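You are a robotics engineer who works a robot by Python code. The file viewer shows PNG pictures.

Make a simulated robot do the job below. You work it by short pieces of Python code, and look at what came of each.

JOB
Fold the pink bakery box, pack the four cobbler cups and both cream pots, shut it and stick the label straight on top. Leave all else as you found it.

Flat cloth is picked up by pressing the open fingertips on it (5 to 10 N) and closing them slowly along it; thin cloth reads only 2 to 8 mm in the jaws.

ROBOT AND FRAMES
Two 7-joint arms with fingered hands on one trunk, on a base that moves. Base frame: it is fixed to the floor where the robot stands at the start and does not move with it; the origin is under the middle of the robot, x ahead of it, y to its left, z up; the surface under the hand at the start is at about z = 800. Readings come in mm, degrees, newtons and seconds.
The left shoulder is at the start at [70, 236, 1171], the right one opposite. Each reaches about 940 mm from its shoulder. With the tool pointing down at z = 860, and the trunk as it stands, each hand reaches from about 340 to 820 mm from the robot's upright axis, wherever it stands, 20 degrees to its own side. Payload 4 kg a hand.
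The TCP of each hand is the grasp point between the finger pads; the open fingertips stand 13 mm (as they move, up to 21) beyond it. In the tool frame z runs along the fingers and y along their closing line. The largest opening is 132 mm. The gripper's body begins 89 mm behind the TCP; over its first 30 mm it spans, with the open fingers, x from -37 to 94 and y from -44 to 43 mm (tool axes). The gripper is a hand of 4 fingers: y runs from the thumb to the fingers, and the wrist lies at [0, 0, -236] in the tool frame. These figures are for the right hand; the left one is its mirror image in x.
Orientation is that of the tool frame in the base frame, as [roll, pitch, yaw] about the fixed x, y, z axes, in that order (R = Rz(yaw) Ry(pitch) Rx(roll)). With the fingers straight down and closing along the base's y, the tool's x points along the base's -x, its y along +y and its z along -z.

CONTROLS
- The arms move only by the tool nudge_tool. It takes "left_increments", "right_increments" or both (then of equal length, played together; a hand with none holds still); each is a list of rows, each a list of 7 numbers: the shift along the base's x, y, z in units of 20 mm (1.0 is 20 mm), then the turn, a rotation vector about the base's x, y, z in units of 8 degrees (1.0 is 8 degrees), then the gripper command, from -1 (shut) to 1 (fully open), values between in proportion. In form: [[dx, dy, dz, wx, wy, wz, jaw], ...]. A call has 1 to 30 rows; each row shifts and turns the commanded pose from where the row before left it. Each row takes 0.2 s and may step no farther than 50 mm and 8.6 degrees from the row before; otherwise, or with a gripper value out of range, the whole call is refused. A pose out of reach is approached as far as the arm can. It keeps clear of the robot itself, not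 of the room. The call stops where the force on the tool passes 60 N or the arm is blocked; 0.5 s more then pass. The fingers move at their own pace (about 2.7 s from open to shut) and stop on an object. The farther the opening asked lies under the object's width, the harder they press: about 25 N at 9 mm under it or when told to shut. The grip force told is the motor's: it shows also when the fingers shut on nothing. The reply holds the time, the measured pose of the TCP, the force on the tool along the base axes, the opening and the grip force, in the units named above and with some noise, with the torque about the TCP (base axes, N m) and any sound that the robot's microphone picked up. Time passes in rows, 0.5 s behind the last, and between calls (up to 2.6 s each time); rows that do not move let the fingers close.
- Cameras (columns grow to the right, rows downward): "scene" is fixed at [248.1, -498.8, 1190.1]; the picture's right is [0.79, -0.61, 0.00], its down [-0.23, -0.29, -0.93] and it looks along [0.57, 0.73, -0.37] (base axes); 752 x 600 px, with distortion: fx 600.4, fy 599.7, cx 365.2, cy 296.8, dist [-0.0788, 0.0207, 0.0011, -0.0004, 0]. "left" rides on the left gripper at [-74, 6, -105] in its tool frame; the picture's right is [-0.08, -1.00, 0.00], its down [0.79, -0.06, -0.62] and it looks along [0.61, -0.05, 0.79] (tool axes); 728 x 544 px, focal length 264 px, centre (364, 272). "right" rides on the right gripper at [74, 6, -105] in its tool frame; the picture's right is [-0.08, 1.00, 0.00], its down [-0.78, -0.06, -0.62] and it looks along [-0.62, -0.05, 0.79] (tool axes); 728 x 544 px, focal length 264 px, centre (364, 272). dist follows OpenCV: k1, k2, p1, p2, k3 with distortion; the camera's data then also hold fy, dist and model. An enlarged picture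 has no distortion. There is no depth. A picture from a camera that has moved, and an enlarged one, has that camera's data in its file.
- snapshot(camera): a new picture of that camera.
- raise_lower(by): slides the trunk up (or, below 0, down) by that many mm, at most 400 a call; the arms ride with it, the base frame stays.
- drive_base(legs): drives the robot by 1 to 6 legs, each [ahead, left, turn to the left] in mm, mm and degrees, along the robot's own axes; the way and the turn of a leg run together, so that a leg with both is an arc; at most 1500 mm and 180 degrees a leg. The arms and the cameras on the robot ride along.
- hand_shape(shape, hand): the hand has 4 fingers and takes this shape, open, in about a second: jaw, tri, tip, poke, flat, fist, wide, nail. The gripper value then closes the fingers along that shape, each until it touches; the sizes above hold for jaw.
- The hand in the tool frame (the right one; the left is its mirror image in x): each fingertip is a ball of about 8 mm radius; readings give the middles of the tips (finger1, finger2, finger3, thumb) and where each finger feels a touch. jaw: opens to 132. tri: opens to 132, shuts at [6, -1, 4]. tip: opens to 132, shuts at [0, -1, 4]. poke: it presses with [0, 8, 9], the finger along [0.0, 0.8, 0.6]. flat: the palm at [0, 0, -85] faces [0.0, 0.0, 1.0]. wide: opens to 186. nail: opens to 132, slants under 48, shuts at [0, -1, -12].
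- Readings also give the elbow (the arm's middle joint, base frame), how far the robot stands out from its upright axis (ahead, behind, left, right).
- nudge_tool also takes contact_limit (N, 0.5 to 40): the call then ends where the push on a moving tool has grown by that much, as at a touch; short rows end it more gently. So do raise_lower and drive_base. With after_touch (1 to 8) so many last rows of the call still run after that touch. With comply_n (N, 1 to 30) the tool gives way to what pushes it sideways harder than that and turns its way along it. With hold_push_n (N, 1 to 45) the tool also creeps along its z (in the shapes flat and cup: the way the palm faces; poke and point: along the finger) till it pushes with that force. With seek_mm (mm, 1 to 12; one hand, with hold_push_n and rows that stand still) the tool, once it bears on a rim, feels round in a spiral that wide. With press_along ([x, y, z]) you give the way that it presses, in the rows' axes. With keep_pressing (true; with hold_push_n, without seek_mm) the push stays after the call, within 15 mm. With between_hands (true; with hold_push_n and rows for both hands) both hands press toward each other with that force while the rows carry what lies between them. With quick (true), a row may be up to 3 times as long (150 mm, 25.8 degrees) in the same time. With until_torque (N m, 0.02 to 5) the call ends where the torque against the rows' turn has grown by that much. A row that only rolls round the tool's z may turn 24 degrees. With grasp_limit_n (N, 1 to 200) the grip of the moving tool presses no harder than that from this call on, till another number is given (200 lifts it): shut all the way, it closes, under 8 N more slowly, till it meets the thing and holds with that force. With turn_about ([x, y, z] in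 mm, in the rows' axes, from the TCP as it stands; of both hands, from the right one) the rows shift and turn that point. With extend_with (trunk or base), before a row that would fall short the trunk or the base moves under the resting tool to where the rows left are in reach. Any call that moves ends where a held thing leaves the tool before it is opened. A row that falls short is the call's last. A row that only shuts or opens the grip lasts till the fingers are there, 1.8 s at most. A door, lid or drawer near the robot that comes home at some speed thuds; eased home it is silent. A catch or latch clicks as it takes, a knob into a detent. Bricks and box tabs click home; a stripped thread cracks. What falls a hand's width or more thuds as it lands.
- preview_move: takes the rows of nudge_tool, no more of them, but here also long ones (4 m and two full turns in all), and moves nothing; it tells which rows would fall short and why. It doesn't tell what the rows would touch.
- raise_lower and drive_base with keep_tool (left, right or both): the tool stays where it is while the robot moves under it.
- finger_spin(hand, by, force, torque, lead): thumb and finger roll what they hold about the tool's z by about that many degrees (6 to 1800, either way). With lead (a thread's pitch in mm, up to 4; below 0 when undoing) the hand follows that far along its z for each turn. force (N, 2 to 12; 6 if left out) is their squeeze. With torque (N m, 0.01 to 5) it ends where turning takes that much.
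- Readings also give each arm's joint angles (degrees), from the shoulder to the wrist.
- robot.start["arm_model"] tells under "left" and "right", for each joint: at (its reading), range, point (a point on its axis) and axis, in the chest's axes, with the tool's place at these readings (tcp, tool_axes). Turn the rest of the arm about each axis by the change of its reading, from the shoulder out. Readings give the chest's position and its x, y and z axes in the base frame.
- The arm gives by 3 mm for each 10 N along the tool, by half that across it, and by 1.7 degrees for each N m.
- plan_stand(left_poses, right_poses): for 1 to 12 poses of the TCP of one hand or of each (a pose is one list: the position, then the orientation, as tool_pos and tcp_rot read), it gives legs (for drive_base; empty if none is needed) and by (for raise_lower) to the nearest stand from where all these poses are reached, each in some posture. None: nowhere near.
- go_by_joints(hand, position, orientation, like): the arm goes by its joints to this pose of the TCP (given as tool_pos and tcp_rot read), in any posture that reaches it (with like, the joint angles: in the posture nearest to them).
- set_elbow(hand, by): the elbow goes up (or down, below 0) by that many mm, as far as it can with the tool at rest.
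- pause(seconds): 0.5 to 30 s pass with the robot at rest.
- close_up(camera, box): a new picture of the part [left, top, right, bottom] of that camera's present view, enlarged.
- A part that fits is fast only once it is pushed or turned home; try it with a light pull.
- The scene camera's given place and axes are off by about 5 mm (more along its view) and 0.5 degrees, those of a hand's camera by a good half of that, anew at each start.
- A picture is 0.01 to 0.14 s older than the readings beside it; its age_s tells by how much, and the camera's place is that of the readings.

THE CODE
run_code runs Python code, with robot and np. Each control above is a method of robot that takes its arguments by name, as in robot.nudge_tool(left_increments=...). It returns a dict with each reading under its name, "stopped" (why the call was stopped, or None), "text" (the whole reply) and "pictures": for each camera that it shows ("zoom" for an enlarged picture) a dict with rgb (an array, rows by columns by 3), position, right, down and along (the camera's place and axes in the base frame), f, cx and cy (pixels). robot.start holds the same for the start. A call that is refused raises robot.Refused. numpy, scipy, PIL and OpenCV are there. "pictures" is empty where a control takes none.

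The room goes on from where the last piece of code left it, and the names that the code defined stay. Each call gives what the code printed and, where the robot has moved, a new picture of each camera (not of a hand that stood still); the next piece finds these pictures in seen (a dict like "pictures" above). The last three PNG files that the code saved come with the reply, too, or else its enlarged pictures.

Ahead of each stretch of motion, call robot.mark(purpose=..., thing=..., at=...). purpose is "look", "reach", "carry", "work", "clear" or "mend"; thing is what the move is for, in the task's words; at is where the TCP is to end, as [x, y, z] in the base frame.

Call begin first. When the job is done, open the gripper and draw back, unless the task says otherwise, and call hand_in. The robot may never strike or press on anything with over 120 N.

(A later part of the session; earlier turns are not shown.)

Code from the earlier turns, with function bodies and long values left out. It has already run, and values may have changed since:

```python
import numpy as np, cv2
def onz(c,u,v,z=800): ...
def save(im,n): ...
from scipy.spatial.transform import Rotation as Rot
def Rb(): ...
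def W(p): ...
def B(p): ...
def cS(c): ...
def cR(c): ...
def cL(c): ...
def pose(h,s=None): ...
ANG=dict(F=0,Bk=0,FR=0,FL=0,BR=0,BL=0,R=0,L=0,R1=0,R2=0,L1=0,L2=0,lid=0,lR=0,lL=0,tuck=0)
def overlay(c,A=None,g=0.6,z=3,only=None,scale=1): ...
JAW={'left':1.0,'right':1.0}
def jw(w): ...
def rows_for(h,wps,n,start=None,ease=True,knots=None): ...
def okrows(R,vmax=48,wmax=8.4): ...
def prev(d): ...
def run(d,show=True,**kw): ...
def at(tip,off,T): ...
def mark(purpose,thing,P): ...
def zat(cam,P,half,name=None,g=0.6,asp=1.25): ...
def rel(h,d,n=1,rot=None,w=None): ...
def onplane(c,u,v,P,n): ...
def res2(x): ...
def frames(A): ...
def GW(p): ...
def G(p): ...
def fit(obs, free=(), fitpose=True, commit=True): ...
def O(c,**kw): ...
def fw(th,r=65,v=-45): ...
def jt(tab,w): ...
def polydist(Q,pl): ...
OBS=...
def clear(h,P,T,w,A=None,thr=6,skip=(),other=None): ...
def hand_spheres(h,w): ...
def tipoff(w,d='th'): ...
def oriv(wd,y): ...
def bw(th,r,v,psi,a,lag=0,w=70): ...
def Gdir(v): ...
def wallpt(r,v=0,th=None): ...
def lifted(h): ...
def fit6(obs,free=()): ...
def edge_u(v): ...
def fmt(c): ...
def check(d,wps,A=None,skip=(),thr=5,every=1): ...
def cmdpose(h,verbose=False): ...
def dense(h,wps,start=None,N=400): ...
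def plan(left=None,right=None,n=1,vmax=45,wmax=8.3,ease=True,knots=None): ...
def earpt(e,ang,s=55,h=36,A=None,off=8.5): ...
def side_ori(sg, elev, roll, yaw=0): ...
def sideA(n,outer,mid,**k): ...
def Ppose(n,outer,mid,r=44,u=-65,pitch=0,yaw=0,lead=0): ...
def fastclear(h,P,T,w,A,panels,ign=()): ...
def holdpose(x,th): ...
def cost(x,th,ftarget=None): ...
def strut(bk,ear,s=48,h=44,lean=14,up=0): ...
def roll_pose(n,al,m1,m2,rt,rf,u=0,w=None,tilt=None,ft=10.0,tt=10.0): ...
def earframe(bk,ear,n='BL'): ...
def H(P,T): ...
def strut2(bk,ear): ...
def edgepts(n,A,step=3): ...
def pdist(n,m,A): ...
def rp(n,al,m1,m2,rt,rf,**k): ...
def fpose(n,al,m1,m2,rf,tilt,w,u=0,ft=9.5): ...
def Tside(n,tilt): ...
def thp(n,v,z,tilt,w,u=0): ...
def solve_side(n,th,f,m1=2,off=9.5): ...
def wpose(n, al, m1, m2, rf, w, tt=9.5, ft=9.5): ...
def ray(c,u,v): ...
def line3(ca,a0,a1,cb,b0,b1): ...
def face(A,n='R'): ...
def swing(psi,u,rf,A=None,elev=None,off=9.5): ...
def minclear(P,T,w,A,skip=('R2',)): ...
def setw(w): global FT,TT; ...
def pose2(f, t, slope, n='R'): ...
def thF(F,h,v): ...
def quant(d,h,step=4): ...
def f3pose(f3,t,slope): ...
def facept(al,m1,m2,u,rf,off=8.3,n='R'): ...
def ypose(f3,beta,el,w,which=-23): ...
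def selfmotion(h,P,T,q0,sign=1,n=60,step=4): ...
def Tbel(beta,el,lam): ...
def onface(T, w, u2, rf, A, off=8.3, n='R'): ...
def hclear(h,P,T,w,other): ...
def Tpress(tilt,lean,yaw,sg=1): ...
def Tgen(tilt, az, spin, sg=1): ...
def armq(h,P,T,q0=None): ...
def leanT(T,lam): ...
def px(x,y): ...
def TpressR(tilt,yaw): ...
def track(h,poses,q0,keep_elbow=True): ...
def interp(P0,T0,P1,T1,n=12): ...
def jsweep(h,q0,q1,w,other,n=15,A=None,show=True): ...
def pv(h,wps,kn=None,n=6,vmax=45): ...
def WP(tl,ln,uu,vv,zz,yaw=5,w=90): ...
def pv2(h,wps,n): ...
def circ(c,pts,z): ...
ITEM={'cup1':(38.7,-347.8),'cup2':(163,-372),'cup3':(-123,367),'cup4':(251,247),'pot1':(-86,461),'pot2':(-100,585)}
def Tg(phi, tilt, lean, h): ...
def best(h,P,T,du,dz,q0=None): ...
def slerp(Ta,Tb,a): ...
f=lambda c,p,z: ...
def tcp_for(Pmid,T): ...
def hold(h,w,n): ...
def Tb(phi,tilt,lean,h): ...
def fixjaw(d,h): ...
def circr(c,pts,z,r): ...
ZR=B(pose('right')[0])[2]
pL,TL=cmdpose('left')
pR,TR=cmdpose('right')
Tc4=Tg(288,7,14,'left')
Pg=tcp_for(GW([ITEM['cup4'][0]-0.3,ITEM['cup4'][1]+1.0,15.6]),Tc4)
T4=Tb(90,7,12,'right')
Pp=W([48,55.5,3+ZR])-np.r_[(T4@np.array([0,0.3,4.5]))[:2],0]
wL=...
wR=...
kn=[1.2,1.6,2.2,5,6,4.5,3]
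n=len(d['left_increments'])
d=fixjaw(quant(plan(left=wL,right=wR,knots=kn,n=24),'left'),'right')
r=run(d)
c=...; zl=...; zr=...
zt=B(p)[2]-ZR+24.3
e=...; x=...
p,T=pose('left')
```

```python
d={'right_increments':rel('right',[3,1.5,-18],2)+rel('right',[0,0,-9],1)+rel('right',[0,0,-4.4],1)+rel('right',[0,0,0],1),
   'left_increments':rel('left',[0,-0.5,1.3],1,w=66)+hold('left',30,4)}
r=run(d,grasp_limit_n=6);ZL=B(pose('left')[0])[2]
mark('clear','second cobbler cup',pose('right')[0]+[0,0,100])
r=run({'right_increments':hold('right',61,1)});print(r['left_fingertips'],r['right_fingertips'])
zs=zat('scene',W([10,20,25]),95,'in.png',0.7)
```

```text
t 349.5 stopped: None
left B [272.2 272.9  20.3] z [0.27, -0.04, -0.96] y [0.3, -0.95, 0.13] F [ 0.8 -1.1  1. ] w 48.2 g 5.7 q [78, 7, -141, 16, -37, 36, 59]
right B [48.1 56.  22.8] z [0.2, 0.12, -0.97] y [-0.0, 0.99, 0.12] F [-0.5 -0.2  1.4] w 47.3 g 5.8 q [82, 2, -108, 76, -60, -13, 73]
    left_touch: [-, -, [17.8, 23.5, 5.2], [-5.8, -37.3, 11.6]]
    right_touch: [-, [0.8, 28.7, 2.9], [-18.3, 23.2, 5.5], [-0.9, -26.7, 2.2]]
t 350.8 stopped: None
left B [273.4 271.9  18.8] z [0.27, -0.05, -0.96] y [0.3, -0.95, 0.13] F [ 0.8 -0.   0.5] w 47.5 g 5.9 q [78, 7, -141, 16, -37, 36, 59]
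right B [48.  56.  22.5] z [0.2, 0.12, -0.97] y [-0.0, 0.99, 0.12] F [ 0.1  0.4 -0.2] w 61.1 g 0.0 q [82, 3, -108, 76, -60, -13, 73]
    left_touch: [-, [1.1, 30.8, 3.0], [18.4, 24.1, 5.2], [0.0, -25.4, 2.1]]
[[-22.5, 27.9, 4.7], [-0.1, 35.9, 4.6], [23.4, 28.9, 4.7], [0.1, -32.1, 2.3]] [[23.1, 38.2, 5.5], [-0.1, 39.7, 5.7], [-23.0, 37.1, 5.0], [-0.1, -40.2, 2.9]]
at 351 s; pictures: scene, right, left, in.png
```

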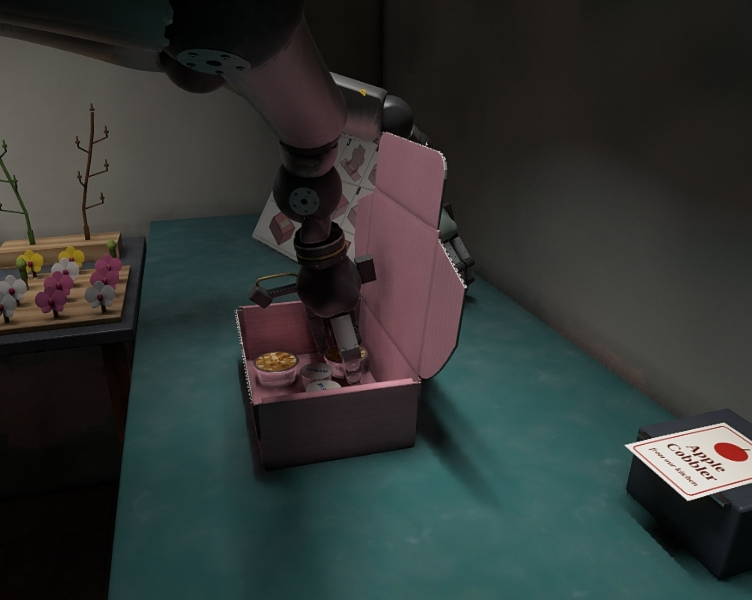

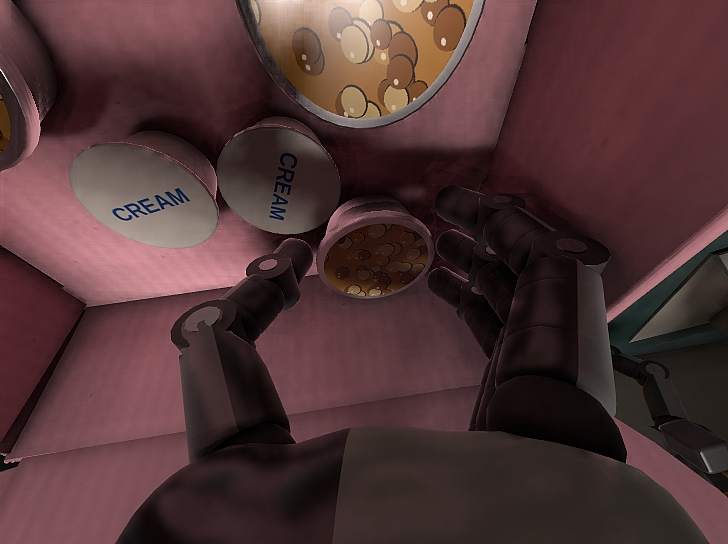

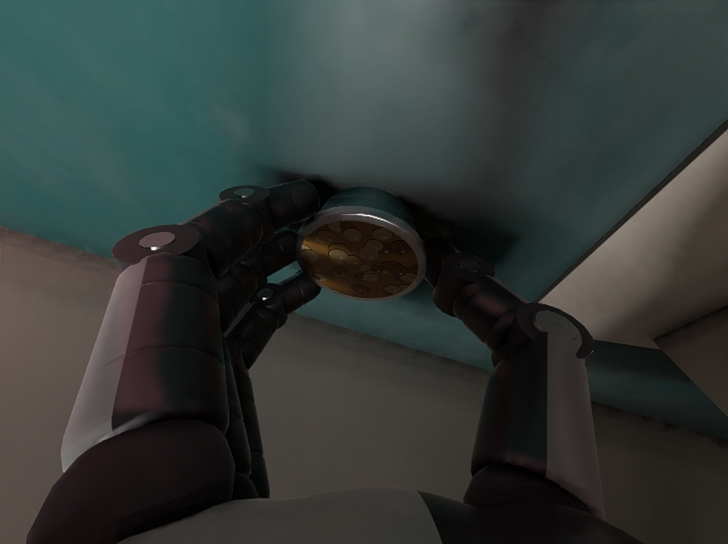

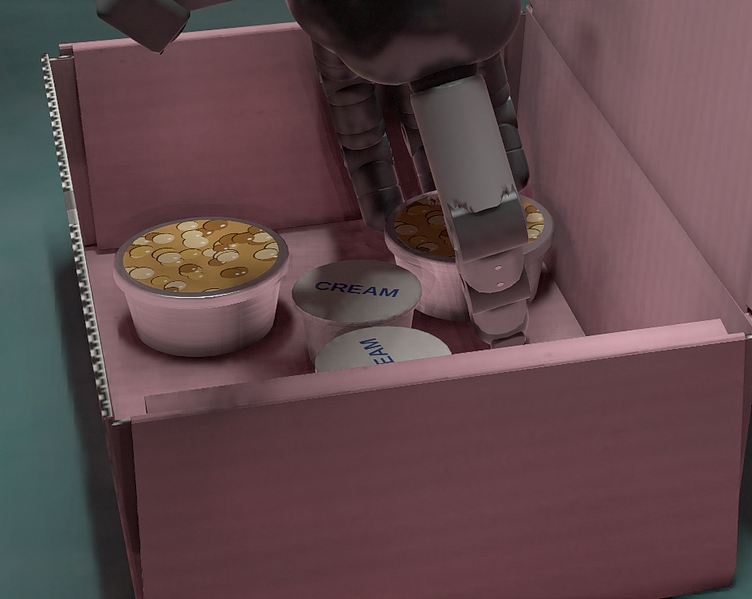

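```python
OBS['cup2']=(W([48,56,3]),28.7,24.3)
def AA(**k):
    A=dict(ANG);A.update(k);return A
def flap_pose(h,A,inc,a0=100,d0=40,back=0,off=0):
    n,s=('lR',-1) if h=='right' else('lL',1);M=frames(A)[n];R=Rb()@M[:3,:3]
    ah,dh,zh=R[:,0],s*R[:,1],R[:,2]
    z=-(np.cos(np.radians(inc))*ah+np.sin(np.radians(inc))*dh);T=np.c_[np.cross(zh,z),zh,z]
    Pm=W(M[:3,:3]@np.array([157+a0,s*(111+d0),1.5+off])+M[:3,3])
    return Pm-T@np.array([0,-1,4.5+back]),T
def cl(h,P,T,w,A,thr=12,skip=()): return {k:(v[0][0],str(v[0][1])) for k,v in clear(h,P,T,w,A,thr=thr,skip=skip).items()}
seq=[(0,0),(30,0),(60,0),(95,0),(95,20),(95,40),(95,54)]
for inc in(25,33):
  for h in('right','left'):
    q=[90,40,-110,80,-60,0,0];print(h,inc)
    for th,ld in seq:
        A=AA(lR=th,lL=th,lid=ld,tuck=32);P,T=flap_pose(h,A,inc)
        q,txt=armq(h,P,T,q);print('  ',th,ld,B(P).round(),txt,cl(h,P,T,3,A,skip=('lR','lL')) if h=='right' else '')
```

```text
right 25
   0 0 [  98. -153.  182.] q [  97   33 -107   75  -64   31  -41] err 0 0 margin 20 elbow G [-150. -437.  520.] wrist G [  80. -281.  470.] {'lid': (11.4, 'f3tip')}
   30 0 [  78. -147.  184.] q [ 94  42 -99  96 -62   9  -3] err 0 0 margin 22 elbow G [-179. -484.  506.] wrist G [  13. -280.  476.] {'lid': (11.5, 'f3tip')}
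   60 0 [  63. -132.  186.] q [  97   39 -102  107  -64   -6   38] err 0 0 margin 20 elbow G [-169. -469.  522.] wrist G [ -32. -226.  483.] {}
   95 0 [  57. -107.  186.] q [ 107   22 -114  106  -69   -8   88] err 0 0 margin 15 elbow G [-135. -375.  579.] wrist G [ -53. -121.  487.] {'lid': (8.7, 'f3tip'), 'tuck': (11.1, 'block')}
   95 20 [  22. -107.  169.] q [ 106   17 -121  123  -72  -38  111] err 0 0 margin 12 elbow G [-126. -351.  569.] wrist G [-147. -107.  430.] {'lid': (8.7, 'f3tip'), 'tuck': (11.1, 'block')}
   95 40 [  -5. -107.  142.] q [ 107  -20 -147  125  -84  -51  167] err 5 2 margin 0 elbow G [-143. -140.  562.] wrist G [-248.  -60.  313.] {'lid': (8.7, 'f3tip'), 'tuck': (11.1, 'block')}
   95 54 [ -17. -107.  117.] q [  97   -7 -147  117  -84  -69  154] err 50 12 margin 0 elbow G [-115. -211.  509.] wrist G [-204.  -82.  275.] {'lid': (8.7, 'f3tip'), 'tuck': (11.1, 'block')}
left 25
   0 0 [ 98. 153. 182.] q [  98   35 -108   74  -65   32  -45] err 0 0 margin 19 elbow G [-159.  371.  522.] wrist G [ 80. 230. 470.] 
   30 0 [ 78. 147. 184.] q [ 94  45 -99  95 -62  10  -6] err 0 0 margin 22 elbow G [-193.  421.  506.] wrist G [ 11. 229. 476.] 
   60 0 [ 63. 132. 186.] q [  97   43 -101  107  -64   -6   34] err 0 0 margin 20 elbow G [-186.  412.  518.] wrist G [-34. 177. 482.] 
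   95 0 [ 57. 107. 186.] q [ 107   26 -114  107  -69   -9   85] err 0 0 margin 15 elbow G [-145.  324.  575.] wrist G [-51.  73. 487.] 
   95 20 [ 22. 107. 169.] q [ 104   24 -119  125  -72  -41  106] err 0 0 margin 12 elbow G [-137.  313.  557.] wrist G [-143.   61.  431.] 
   95 40 [ -5. 107. 142.] q [ 110  -20 -147  130  -84  -48  172] err 22 4 margin 0 elbow G [-150.   60.  577.] wrist G [-260.   -7.  326.] 
   95 54 [-17. 107. 117.] q [ 109  -23 -147  125  -84  -46  172] err 51 15 margin 0 elbow G [-155.   46.  571.] wrist G [-253.  -25.  317.] 
right 33
   0 0 [  98. -153.  182.] q [  93   37 -103   75  -61   34  -44] err 0 0 margin 23 elbow G [-161. -460.  499.] wrist G [  77. -317.  453.] {}
   30 0 [  77. -148.  184.] q [ 86  49 -91 100 -58   6  -7] err 0 0 margin 26 elbow G [-204. -514.  474.] wrist G [  -5. -316.  456.] {}
   60 0 [  62. -132.  186.] q [ 90  45 -95 113 -61 -16  35] err 0 0 margin 23 elbow G [-190. -499.  488.] wrist G [ -56. -252.  466.] {}
   95 0 [  57. -107.  186.] q [ 107   21 -115  111  -69  -19   93] err 0 0 margin 15 elbow G [-134. -374.  576.] wrist G [ -80. -117.  474.] {'lid': (10.2, 'f3tip')}
   95 20 [  22. -107.  169.] q [ 107    9 -128  125  -76  -46  125] err 0 0 margin 8 elbow G [-120. -303.  576.] wrist G [-174.  -88.  402.] {'lid': (10.2, 'f3tip')}
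   95 40 [  -5. -107.  141.] q [ 110  -23 -147  126  -84  -48  172] err 23 8 margin 0 elbow G [-155. -122.  575.] wrist G [-252.  -53.  319.] {'lid': (10.2, 'f3tip')}
   95 54 [ -17. -107.  117.] q [ 109  -23 -147  122  -84  -48  172] err 58 20 margin 0 elbow G [-153. -122.  568.] wrist G [-242.  -43.  313.] {'lid': (10.2, 'f3tip')}
left 33
   0 0 [ 98. 153. 182.] q [  94   39 -104   74  -62   36  -47] err 0 0 margin 22 elbow G [-171.  391.  502.] wrist G [ 76. 265. 454.] 
   30 0 [ 77. 148. 184.] q [ 86  51 -91  99 -58   8 -10] err 0 0 margin 26 elbow G [-220.  449.  475.] wrist G [ -8. 264. 457.] 
   60 0 [ 62. 132. 186.] q [ 89  49 -93 113 -61 -15  31] err 0 0 margin 23 elbow G [-210.  440.  484.] wrist G [-59. 203. 465.] 
   95 0 [ 57. 107. 186.] q [ 106   26 -114  113  -70  -20   90] err 0 0 margin 14 elbow G [-145.  326.  570.] wrist G [-78.  70. 475.] 
   95 20 [ 22. 107. 169.] q [ 106   16 -127  127  -76  -50  120] err 0 0 margin 8 elbow G [-126.  270.  565.] wrist G [-168.   42.  404.] 
   95 40 [ -5. 107. 141.] q [ 105  -10 -147  124  -84  -59  159] err 28 8 margin 0 elbow G [-125.  121.  556.] wrist G [-218.   10.  314.] 
   95 54 [-17. 107. 117.] q [  78   17 -139  119  -32 -115   83] err 0 0 margin 0 elbow G [-134.  282.  399.] wrist G [-226.   86.  218.]
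at 351 s; pictures: none, as the robot has not moved
```

```python
def rows_long(h,poses,start=None):
    p,T=start or cmdpose(h);R=[]
    for P,Tn in poses:
        R.append([float(x) for x in list((P-p)/20)+list(np.degrees(Rot.from_matrix(Tn@T.T).as_rotvec())/8)+[JAW[h]]]);p,T=P,Tn
    return R
S0=cmdpose('right')
seq=[(0,0),(30,0),(60,0),(95,0),(95,10),(95,20),(95,30),(95,38),(95,46),(95,54),(95,62)]
for inc in(20,33):
  for du in(0,-60,-120,-170):
    for dz in(0,-100,-200):
        o=Gdir([-du,0,-dz]);ps=[(S0[0]+[0,0,120],S0[1])]
        P,T=flap_pose('right',AA(),inc,back=60);ps.append((P+o,T))
        for th,ld in seq:
            P,T=flap_pose('right',AA(lR=th,lid=ld),inc);ps.append((P+o,T))
        t=robot.preview_move(right_increments=rows_long('right',ps,S0))['text'].split('\n')
        print(inc,du,dz,t[0][:170])
```

```text
20 0 0 right hand would fall short: row 11, 12, 13 (row 11: joint 3, 5 at its end (1 is at the shoulder); short by 8.0 mm and 4.0 degrees; another posture of the arm reaches the
20 0 -100 right hand would fall short: row 12, 13 (row 12: joint 5 at its end (1 is at the shoulder); short by 17.0 mm and 9.0 degrees; another posture of the arm reaches the last 
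20 0 -200 right hand would fall short: row 12, 13 (row 12: joint 4, 5 at its end (1 is at the shoulder); short by 15.0 mm and 8.0 degrees; another posture of the arm reaches the la
20 -60 0 right hand would fall short: row 12, 13 (row 12: joint 3, 5 at its end (1 is at the shoulder); short by 11.0 mm and 6.0 degrees; another posture of the arm reaches the la
20 -60 -100 right hand would fall short: row 12, 13 (row 12: joint 3, 5 at its end (1 is at the shoulder); short by 4.0 mm and 2.0 degrees; another posture of the arm reaches the las
20 -60 -200 right hand would fall short: row 2, 13 (row 2: joint 3 at its end (1 is at the shoulder); short by 18.0 mm and 4.0 degrees; another posture of the arm reaches the last po
20 -120 0 right hand would fall short: row 2, 3 (row 2: joint 3 at its end (1 is at the shoulder); short by 15.0 mm and 4.0 degrees; another posture of the arm reaches the last pos
20 -120 -100 right hand would fall short: row 2, 3, 13 (row 2: joint 3 at its end (1 is at the shoulder); short by 32.0 mm and 8.0 degrees; another posture of the arm reaches the last
20 -120 -200 right hand would fall short: row 2, 3, 4 (row 2: joint 3 at its end (1 is at the shoulder); short by 63.0 mm and 13.0 degrees; another posture of the arm reaches the last
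20 -170 0 right hand would fall short: row 2, 3, 4 (row 2: joint 3 at its end (1 is at the shoulder); short by 58.0 mm and 15.0 degrees; another posture of the arm reaches the last
20 -170 -100 right hand would fall short: row 2, 3, 4 (row 2: joint 3 at its end (1 is at the shoulder); short by 74.0 mm and 17.0 degrees; another posture of the arm reaches the last
20 -170 -200 right hand would fall short: row 2, 3, 4 (row 2: joint 3 at its end (1 is at the shoulder); short by 103.0 mm and 21.0 degrees; another posture of the arm reaches the las
33 0 0 right hand would fall short: row 10, 11, 12, 13 (row 10: joint 3, 5 at its end (1 is at the shoulder); short by 13.0 mm and 7.0 degrees; another posture of the arm reache
33 0 -100 right hand would fall short: row 10, 11, 12, 13 (row 10: joint 5 at its end (1 is at the shoulder); short by 7.0 mm and 3.0 degrees; another posture of the arm reaches th
33 0 -200 right hand would fall short: row 11, 12, 13 (row 11: the arm would meet the robot's body; short by 13.0 mm and 7.0 degrees; the last pose is in reach with the trunk moved
33 -60 0 right hand would fall short: row 11, 12, 13 (row 11: joint 3, 5 at its end (1 is at the shoulder); short by 18.0 mm and 9.0 degrees; another posture of the arm reaches th
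33 -60 -100 right hand would fall short: row 11, 12, 13 (row 11: the arm would meet the robot's body; short by 10.0 mm and 5.0 degrees; another posture of the arm reaches the last po
33 -60 -200 right hand would fall short: row 12, 13 (row 12: the arm would meet the robot's body; short by 18.0 mm and 9.0 degrees; another posture of the arm reaches the last pose; 
33 -120 0 every row is in reach
33 -120 -100 right hand would fall short: row 12, 13 (row 12: joint 3, 5 at its end (1 is at the shoulder); short by 16.0 mm and 8.0 degrees; another posture of the arm reaches the la
33 -120 -200 right hand would fall short: row 2, 3, 12, 13 (row 2: joint 3 at its end (1 is at the shoulder); short by 20.0 mm and 4.0 degrees; another posture of the arm reaches the 
33 -170 0 right hand would fall short: row 2, 3, 4 (row 2: joint 3 at its end (1 is at the shoulder); short by 32.0 mm and 8.0 degrees; another posture of the arm reaches the last 
33 -170 -100 right hand would fall short: row 2, 3 (row 2: joint 3 at its end (1 is at the shoulder); short by 38.0 mm and 9.0 degrees; another posture of the arm reaches the last pos
33 -170 -200 right hand would fall short: row 2, 3, 4, 5, 6, 7, 8, 9, 10, 11, 12, 13 (row 2: joint 3 at its end (1 is at the shoulder); short by 60.0 mm and 12.0 degrees; another post
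at 351 s; pictures: scene
```

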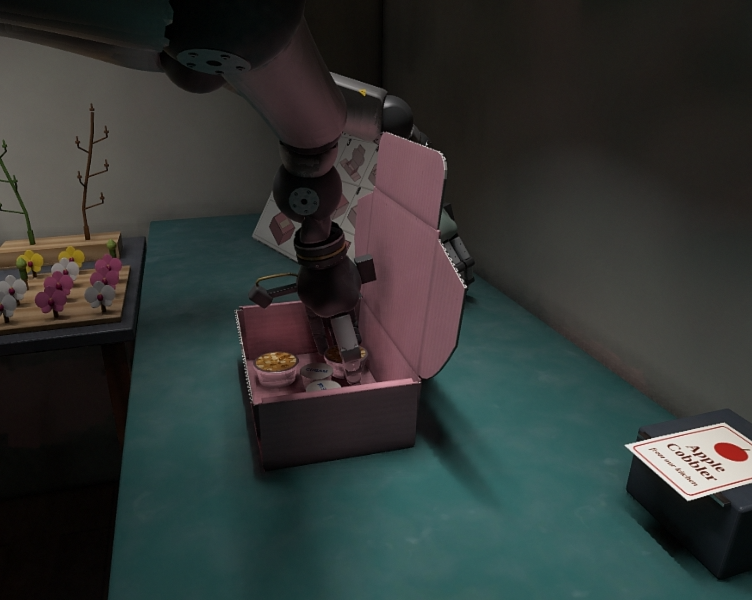

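```python
def manifold(h,P,T,q0,o):
    res=[]
    q,_=armq(h,P+o,T,q0)
    for sg in(1,-1):
        L=selfmotion(h,P+o,T,q,sign=sg,n=45,step=6)
        res+=L if sg<0 else L[::-1]
    return q,res
for du in(0,-70,-130):
    print('du',du);q=[90,40,-110,80,-60,0,0];o=Gdir([-du,0,0])
    for th,ld in[(0,0),(95,0),(95,20),(95,38),(95,54)]:
        P,T=flap_pose('right',AA(lR=th,lid=ld),30)
        q0=[70,40,-80,100,-50,-10,(th-30)]
        q,res=manifold('right',P,T,q0,o);ok=[x for x in res if x[2]>=3]
        if ok:
            b=max(ok,key=lambda x:x[2]);lo=min(ok,key=lambda x:x[1][2]);hi=max(ok,key=lambda x:x[1][2])
            print('  ',th,ld,'best',b[0].astype(int),b[1]+[du,0,0],b[2],'| low',lo[1]+[du,0,0],lo[0].astype(int),'| high',hi[1]+[du,0,0])
        else: print('  ',th,ld,'none')
```

```text
du 0
   0 0 best [ 100   35 -115   77  -53   37  -37] [-158. -449.  532.] 31.0 | low [-156. -446.  455.] [ 82  35 -80  69 -79  20 -53] | high [-158. -423.  592.]
   95 0 best [ 115   17 -125  110  -59  -10   95] [-142. -353.  619.] 22.0 | low [-130. -392.  518.] [ 96  25 -99 107 -81 -21  87] | high [-169. -282.  688.]
   95 20 best [ 112    8 -131  125  -68  -41  122] [-128. -299.  603.] 16.0 | low [-119. -345.  541.] [ 101   16 -118  124  -81  -46  117] | high [-158. -219.  662.]
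   95 38 best [ 59  35 -95 127 -48 -97  57] [-200. -450.  335.] 17.0 | low [-249. -425.  256.] [  39   30  -70  125  -81 -102   68] | high [-126. -380.  468.]
   95 54 best [  82   12 -143  120  -15 -111   70] [-121. -329.  419.] 4.0 | low [-131. -353.  395.] [  77   17 -135  119  -29 -112   76] | high [-121. -329.  419.]
du -70
   0 0 best [  98   21 -120   50  -56   51  -46] [-193. -370.  520.] 27.0 | low [-184. -335.  484.] [ 90  15 -99  31 -81  38 -70] | high [-199. -372.  560.]
   95 0 best [ 110   17 -122   95  -60   -7   82] [-201. -348.  591.] 24.0 | low [-194. -377.  499.] [ 92  22 -95  91 -79 -22  72] | high [-219. -291.  655.]
   95 20 best [ 107   16 -126  113  -61  -40  100] [-196. -346.  574.] 21.0 | low [-204. -401.  452.] [ 84  26 -96 110 -81 -52  88] | high [-210. -276.  638.]
   95 38 best [  72   32 -102  117  -50  -85   65] [-233. -432.  389.] 27.0 | low [-227. -403.  369.] [ 68  27 -96 114 -81 -86  91] | high [-230. -438.  411.]
   95 54 best [  81   17 -132  111  -40 -101   85] [-196. -350.  415.] 14.0 | low [-229. -370.  338.] [  64   21 -110  106  -81 -109  105] | high [-185. -327.  449.]
du -130
   0 0 best [  92    6 -144   21  -28   77  -28] [-239. -289.  476.] 3.0 | low [-239. -281.  468.] [  90    4 -144   17  -31   79  -30] | high [-239. -292.  478.]
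   95 0 best [ 106   13 -121   79  -58   -2   73] [-252. -325.  573.] 26.0 | low [-248. -350.  462.] [ 84  18 -82  72 -81 -28  56] | high [-266. -278.  628.]
   95 20 best [ 33  15 -31 102 -50 -84  -2] [-380. -348.  221.] 31.0 | low [-406. -344.  202.] [ 28  15 -40 105  13 -85 -56] | high [-263. -290.  621.]
   95 38 best [ 54  34 -95 108  41 -74 -30] [-341. -443.  311.] 36.0 | low [-521. -260.  150.] [   7    0  -34  108   48  -48 -103] | high [-244. -264.  555.]
   95 54 best [  83   10 -131   99  -66  -91  111] [-246. -310.  427.] 16.0 | low [-249. -302.  413.] [  80    9 -129   97  -79  -92  122] | high [-243. -323.  462.]
at 351 s; pictures: none, as the robot has not moved
```

```python
def flap_pose(h,A,inc,a0=100,d0=40,back=0,off=0,tilt=0):
    n,s=('lR',-1) if h=='right' else('lL',1);M=frames(A)[n];R=Rb()@M[:3,:3]
    ah,dh,zh=R[:,0],s*R[:,1],R[:,2]
    z=-(np.cos(np.radians(inc))*ah+np.sin(np.radians(inc))*dh);T=np.c_[np.cross(zh,z),zh,z]
    T=T@Rot.from_euler('x',-tilt,degrees=True).as_matrix()
    Pm=W(M[:3,:3]@np.array([157+a0,s*(111+d0),1.5+off])+M[:3,3])
    return Pm-T@np.array([0,-1,4.5+back]),T
for inc in(16,22):
  for tl in(12,20,26):
    seq=[(0,0,0),(30,0,0),(60,0,.3),(93,0,.6),(93,10,.8),(93,20,1),(93,30,1),(93,38,1),(93,46,1),(93,54,1),(93,62,1)]
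    for du,dz in((0,0),(0,-80),(-60,0)):
        o=Gdir([-du,0,-dz]);ps=[(S0[0]+[0,0,120],S0[1])]
        P,T=flap_pose('right',AA(),inc,back=60);ps.append((P+o,T))
        for th,ld,k in seq:
            P,T=flap_pose('right',AA(lR=th,lid=ld),inc,tilt=tl*k);ps.append((P+o,T))
        t=robot.preview_move(right_increments=rows_long('right',ps,S0))['text'].split('\n')
        print(inc,tl,du,dz,t[0][:120])
q=[90,40,-110,80,-60,0,0]
for th,ld,k in seq:
    A=AA(lR=th,lL=th,lid=ld,tuck=22);P,T=flap_pose('right',A,20,tilt=24*k)
    q,txt=armq('right',P,T,q);print('  ',th,ld,B(P).round(),txt,cl('right',P,T,4,A,skip=('lR',)))
```

```text
16 12 0 0 right hand would fall short: row 11 (row 11: joint 3 at its end (1 is at the shoulder); short by 5.0 mm and 3.0 degrees;
16 12 0 -80 every row is in reach
16 12 -60 0 every row is in reach
16 20 0 0 every row is in reach
16 20 0 -80 every row is in reach
16 20 -60 0 every row is in reach
16 26 0 0 every row is in reach
16 26 0 -80 every row is in reach
16 26 -60 0 every row is in reach
22 12 0 0 every row is in reach
22 12 0 -80 right hand would fall short: row 11, 12, 13 (row 11: joint 5 at its end (1 is at the shoulder); short by 7.0 mm and 3.0 
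22 12 -60 0 every row is in reach
22 20 0 0 every row is in reach
22 20 0 -80 right hand would fall short: row 11 (row 11: the arm can't take that pose from this posture; short by 12.0 mm and 6.0 de
22 20 -60 0 every row is in reach
22 26 0 0 every row is in reach
22 26 0 -80 every row is in reach
22 26 -60 0 every row is in reach
   0 0 [  98. -153.  182.] q [  99   30 -110   75  -66   30  -40] err 0 0 margin 18 elbow G [-143. -420.  533.] wrist G [  81. -257.  478.] {'lid': (11.0, 'f3tip')}
   30 0 [  78. -147.  184.] q [  98   38 -104   93  -64   12   -2] err 0 0 margin 20 elbow G [-165. -462.  525.] wrist G [  23. -255.  484.] {'lid': (11.2, 'f3tip')}
   60 0 [  63. -132.  186.] q [  98   39 -102  100  -64    5   32] err 0 0 margin 20 elbow G [-168. -466.  524.] wrist G [  -3. -240.  485.] {}
   93 0 [  58. -109.  187.] q [  97   37 -102  106  -64   -5   70] err 0 0 margin 20 elbow G [-161. -457.  524.] wrist G [ -32. -209.  484.] {'lid': (9.3, 'f3tip')}
   93 10 [  39. -110.  180.] q [ 86  46 -93 118 -60 -21  65] err 0 0 margin 24 elbow G [-192. -501.  473.] wrist G [ -79. -243.  453.] {'lid': (9.6, 'f3tip')}
   93 20 [  23. -110.  170.] q [ 67  54 -80 126 -50 -35  49] err 0 0 margin 18 elbow G [-242. -536.  408.] wrist G [-123. -281.  405.] {'lid': (9.9, 'f3tip')}
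   93 30 [   8. -110.  157.] q [ 47  57 -71 131 -31 -47  25] err 0 0 margin 13 elbow G [-293. -551.  356.] wrist G [-170. -297.  345.] {'lid': (9.9, 'f3tip')}
   93 38 [  -2. -110.  145.] q [ 30  58 -68 132  -1 -49  -8] err 0 0 margin 12 elbow G [-342. -553.  317.] wrist G [-222. -301.  281.] {'lid': (9.9, 'f3tip')}
   93 46 [ -11. -110.  132.] q [ 16  55 -67 130  23 -42 -36] err 0 0 margin 14 elbow G [-381. -541.  280.] wrist G [-269. -288.  226.] {'lid': (9.9, 'f3tip')}
   93 54 [ -17. -110.  117.] q [  7  50 -65 126  34 -30 -51] err 0 0 margin 18 elbow G [-413. -525.  253.] wrist G [-300. -275.  185.] {'lid': (9.9, 'f3tip')}
   93 62 [ -22. -110.  102.] q [  1  46 -63 120  39 -16 -58] err 0 0 margin 24 elbow G [-439. -507.  233.] wrist G [-320. -267.  146.] {'F': (5.5, 'f1prox'), 'lid': (9.9, 'f3tip'), 'R': (11.0, 'thtip'), 'R1': (9.1, 'f1tip'), 'R2': (7.6, 'f1tip')}
at 351 s; pictures: scene
```

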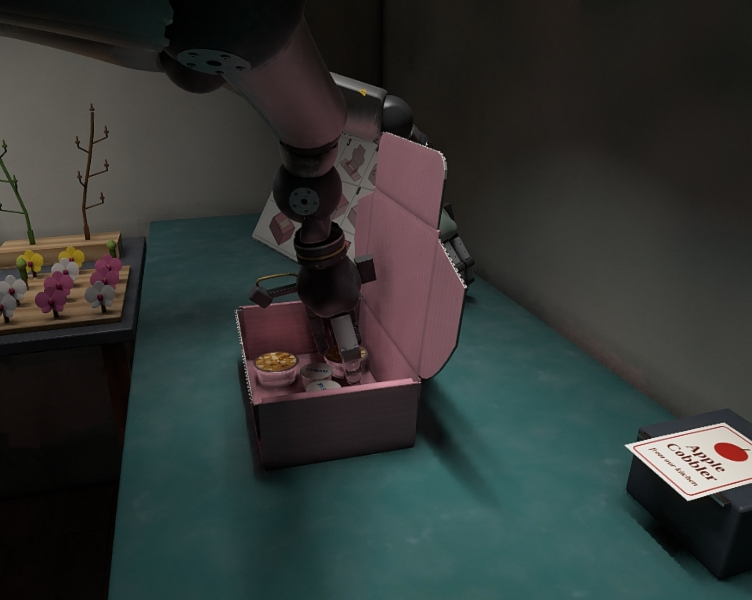

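```python
INC=20
pL,TL=cmdpose('left');pR,TR=cmdpose('right')
Pf,Tf=flap_pose('right',AA(),INC,back=58)
T5=Tb(270,7,14,'left');Pp=W([48.5,-54,23])-np.r_[(T5@np.array([0,0.8,4.5]))[:2],0]
print(B(Pp),cl('left',Pp,T5,61,ANG,thr=9,skip=('cup4','base','table')),B(Pf))
wR=[(pR+Rb()@[-0.5,-0.5,16],TR,61),(pR+Rb()@[-4,-3,52],TR,61),(pR+Rb()@[-22,-40,100],TR,55),(W([25,-150,175]),slerp(TR,Tf,0.35),45),(W([60,-200,232]),slerp(TR,Tf,0.8),40),(Pf+Rb()@[-5,-8,6],Tf,36),(Pf,Tf,36)]
wL=[(pL+Rb()@[-2,0,10],TL,30),(pL+Rb()@[-14,2,36],TL,30),(pL+Rb()@[-70,8,72],TL,30),(W([22,245,120]),T5,30),(W([25,55,126]),T5,30),(W([40,-42,102]),T5,30),(Pp+Rb()@[-1,1,32],T5,30)]
kn=[1.2,1.6,2.2,6,6,4.5,3]
d=fixjaw(quant(plan(left=wL,right=wR,knots=kn,n=24),'right'),'left');prev(d)
check(d,{'left':wL,'right':wR,'knots':kn},thr=14,skip=('base','table','cup4'))
n=len(d['left_increments'])
for a,b,j in zip(rows_for('left',wL,n,knots=kn)[1],rows_for('right',wR,n,knots=kn)[1],d['right_increments']): print(B(a[0]).round(),B(b[0]).round(),round((j[6]+1)*66))
```

```text
[ 47.4 -52.7  23. ] {'Bk': (2.4, 'f3tip'), 'BR': (7.4, 'f1prox'), 'R1': (6.1, 'f3prox'), 'R2': (3.2, 'f1prox'), 'table': (5.9, 'thtip')} [ 104.8 -172.4  236.4]
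24 rows: every row is in reach
left fingertips at the last pose, as now bent (base frame): [[582.0, -44.0, 849.0], [600.0, -59.0, 855.0], [624.0, -61.0, 860.0], [625.0, 4.0, 849.0]]
right fingertips at the last pose, as now bent (base frame): [[577.0, -163.0, 1027.0], [585.0, -142.0, 1035.0], [596.0, -124.0, 1043.0], [658.0, -173.0, 1029.0]]
0 {'left': {'table': (8.2, 'thtip')}, 'right': {'Bk': (1.5, 'f3tip'), 'lid': (4.2, 'block'), 'BL': (5.2, 'f1prox'), 'L': (8.1, 'f1prox'), 'L1': (2.7, 'f2prox'), 'L2': (0.6, 'f1prox'), 'table': (10.4, 'thtip'), 'cup2': (1.4, 'f2tip')}}
1 {'right': {'Bk': (3.4, 'f3tip'), 'lid': (6.1, 'block'), 'BL': (7.3, 'f1mid'), 'L': (9.5, 'f1prox'), 'L1': (3.5, 'f1prox'), 'L2': (2.6, 'f1mid'), 'cup2': (4.5, 'thtip')}}
2 {'right': {'Bk': (8.2, 'f3tip'), 'lid': (10.7, 'f3dist'), 'BL': (11.5, 'f1dist'), 'L': (13.1, 'f1dist'), 'L1': (7.1, 'f1dist'), 'L2': (5.6, 'f1dist')}}
21 {'left': {'Bk': (11.7, 'f3tip'), 'lid': (11.6, 'f3tip')}}
22 {'left': {'Bk': (8.2, 'f3tip'), 'lid': (11.7, 'f3dist')}}
23 {'left': {'Bk': (6.6, 'f3tip'), 'lid': (12.0, 'f3dist')}}
[269. 270.  24.] [49. 56. 28.] 61
[267. 270.  33.] [48. 55. 41.] 61
[259. 272.  50.] [46. 54. 66.] 61
[242. 274.  70.] [39. 46. 92.] 61
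[211. 278.  89.] [ 28.  24. 116.] 55
[178. 278.  98.] [ 26.  -0. 131.] 55
[138. 275. 105.] [ 26. -32. 142.] 55
[ 95. 269. 111.] [ 25. -69. 151.] 49
[ 57. 262. 115.] [  25. -104.  159.] 49
[ 30. 253. 118.] [  25. -133.  167.] 49
[ 22. 243. 120.] [  25. -152.  176.] 49
[ 22. 222. 122.] [  27. -166.  188.] 44
[ 23. 187. 123.] [  33. -178.  200.] 44
[ 23. 145. 125.] [  40. -188.  212.] 44
[ 24. 102. 126.] [  49. -196.  223.] 44
[ 25.  65. 126.] [  57. -200.  230.] 44
[ 26.  36. 125.] [  66. -199.  235.] 36
[ 30.   6. 121.] [  78. -194.  238.] 36
[ 34. -20. 114.] [  89. -188.  241.] 36
[ 39. -38. 106.] [  98. -182.  242.] 36
[ 41. -45.  96.] [ 101. -179.  242.] 36
[ 44. -49.  80.] [ 104. -175.  240.] 36
[ 46. -51.  64.] [ 105. -173.  238.] 36
[ 46. -52.  55.] [ 105. -172.  236.] 36
at 351 s; pictures: scene
```

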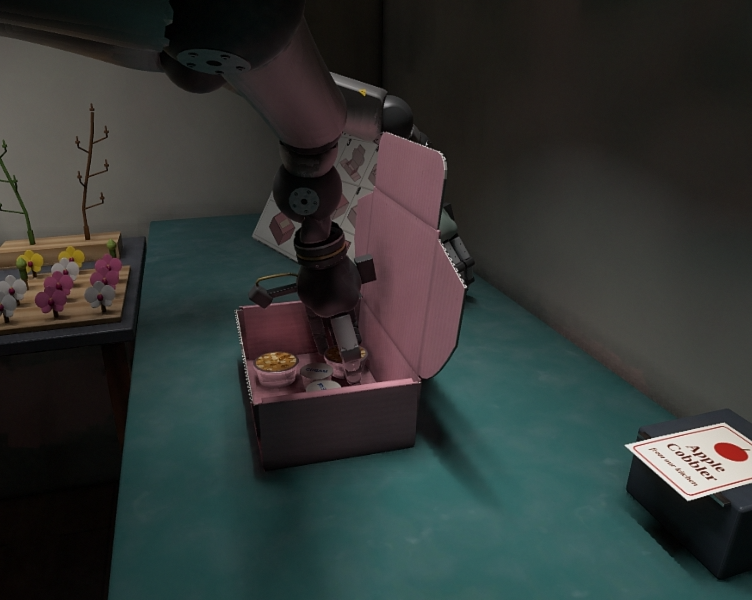

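```python
wR[0]=(pR+Rb()@[-1,0.3,16],TR,61);wR[1]=(pR+Rb()@[-5,-2,52],TR,61)
d=fixjaw(quant(plan(left=wL,right=wR,knots=kn,n=24),'right'),'left')
mark('carry','fourth cobbler cup into the box',Pp)
r=run(d)
if not r['stopped']:
    c=cL(robot.snapshot(camera='left')['pictures']['left'])
    zl=zat('left',W([35,-40,35]),70,'p1.png',0.6)
```

```text
t 356.7 stopped: None
left B [ 46.1 -50.8  56.2] z [0.25, -0.11, -0.96] y [-0.0, -0.99, 0.12] F [-0.3 -0.1  0.4] w 46.9 g 6.0 q [90, 7, -114, 87, -56, -12, 80]
right B [ 104.  -172.3  236.7] z [-0.1, 0.34, -0.93] y [-0.99, 0.0, 0.11] F [ 0.6 -0.9 -0.2] w 35.5 g 0.2 q [107, 30, -114, 74, -68, 36, -41]
    left_touch: [-, [1.3, 31.4, 3.5], [17.5, 24.0, 4.2], [-0.8, -24.3, 1.7]]
at 357 s; pictures: scene, right, left, p1.png
```

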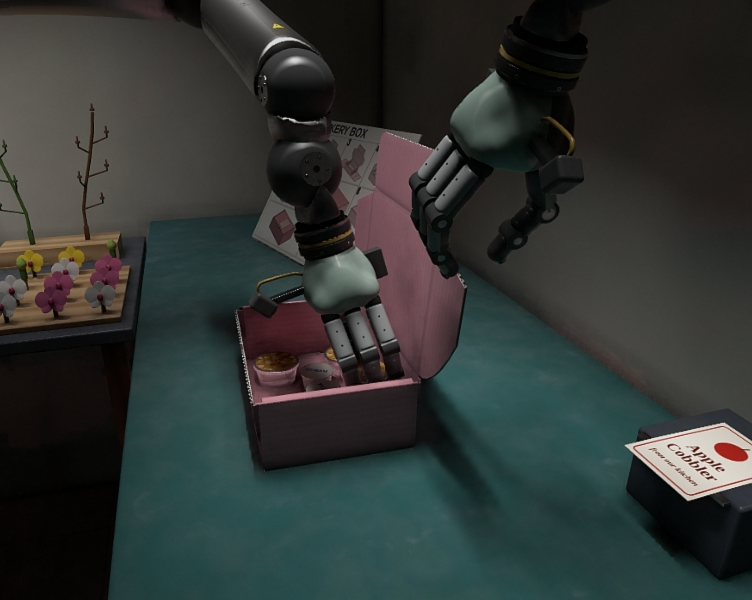

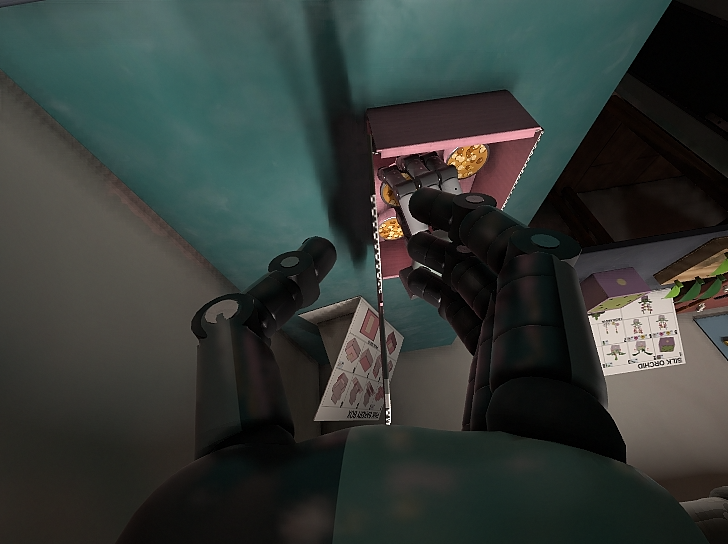

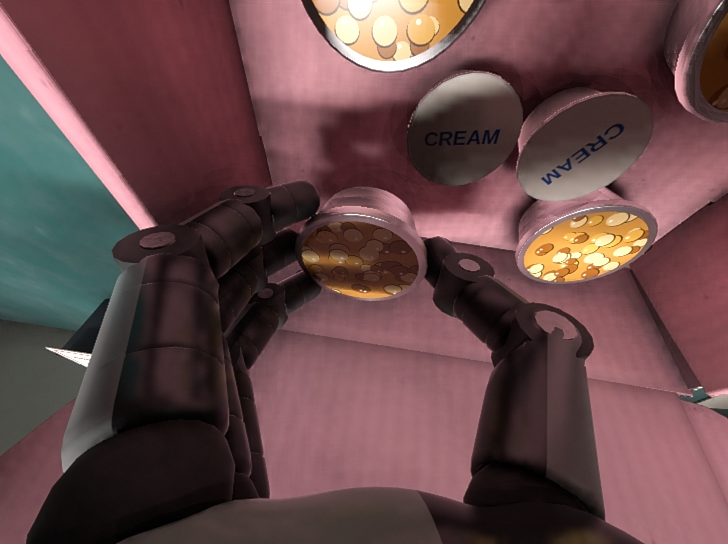

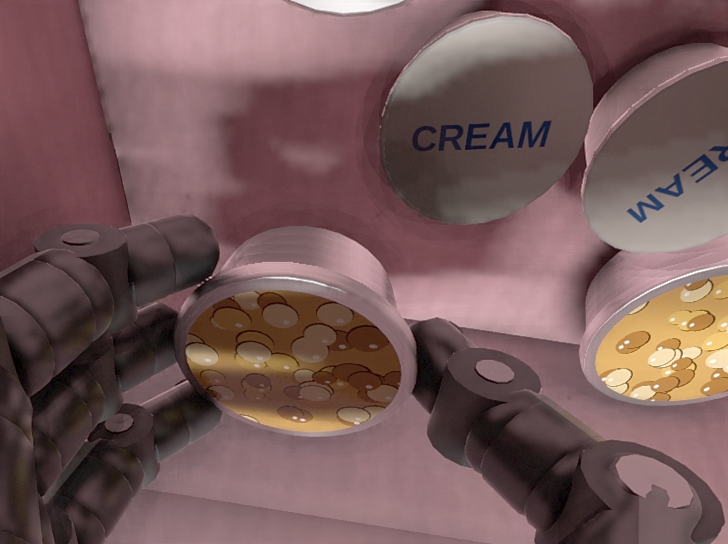

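```python
p,T=pose('left');zt=B(p)[2]-20+24.3
x,e=circ(zl,[(176,345),(188,312),(225,286),(285,277),(350,291),(398,328),(415,370),(402,405),(365,429),(315,436),(250,423),(197,388)],zt);print('cup4',B(np.r_[x[:2],800+zt]),x[2],e)
x,e=circ(zl,[(382,140),(400,85),(445,35),(505,14),(560,30),(590,80),(585,135),(550,190),(470,224),(410,203)],25);print('pot1',B(np.r_[x[:2],825]),x[2],e)
print('back wall foot',B(onz(zl,445,325,803)),B(onz(zl,580,347,803)),'right foot',B(onz(zl,80,10,803)),B(onz(zl,105,118,803)))
```

```text
cup4 [ 47.9 -53.8  60.5] 29.20590099177802 0.315483840831444
pot1 [  2.2 -21.2  25. ] 21.219247339383937 0.4299705582486659
back wall foot [78.5 -4.6  3. ] [79.  44.9  3. ] right foot [  -3.8 -117.7    3. ] [  21.  -117.7    3. ]
at 357 s; pictures: none, as the robot has not moved
```

```python
d={'left_increments':rel('left',[-0.3,-0.8,-19],2)+rel('left',[0,0,-9],1)+rel('left',[0,0,-4.2],1)}
r=run(d)
mark('clear','fourth cobbler cup',pose('left')[0]+[0,0,100])
r=run({'left_increments':hold('left',62,1)});print(r['left_fingertips'])
OBS['cup4']=(W([47.5,-54,3]),28.7,24.3)
cr=cR(robot.snapshot(camera='right')['pictures']['right']);save(overlay(cr,scale=2,only=['lid','lR','tuck','R','F','Bk']),'r.png')
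s=cS(robot.snapshot(camera='scene')['pictures']['scene']);save(overlay(s,scale=2)[200:1000,400:1200],'s.png')
```

```text
t 358.1 stopped: None
left B [ 44.5 -50.   22.6] z [0.25, -0.11, -0.96] y [-0.0, -0.99, 0.12] F [ 0.2 -0.3 -0.3] w 46.9 g 6.6 q [86, 6, -116, 84, -54, -14, 78]
right B [ 103.7 -172.7  236.7] z [-0.1, 0.35, -0.93] y [-0.99, -0.0, 0.11] F [-0.2 -0.6  0.1] w 35.5 g 0.1 q [107, 30, -114, 74, -68, 36, -41]
    left_touch: [-, [0.0, 29.9, 2.6], [19.0, 24.1, 5.3], [-1.0, -25.0, 1.3]]
t 359.6 stopped: None
left B [ 44.5 -50.1  22.9] z [0.25, -0.11, -0.96] y [-0.0, -0.99, 0.12] F [ 0.4  0.4 -1.2] w 62.1 g 0.0 q [86, 6, -116, 84, -54, -14, 78]
right B [ 103.7 -172.7  236.7] z [-0.1, 0.35, -0.93] y [-0.99, -0.0, 0.11] F [-1.2 -0.   0.2] w 35.5 g 0.0 q [107, 30, -114, 74, -68, 36, -41]
[[-23.5, 38.2, 5.6], [-0.5, 41.0, 5.1], [23.0, 38.9, 5.7], [0.0, -41.3, 3.7]]
at 360 s; pictures: scene, left, r.png, s.png
```

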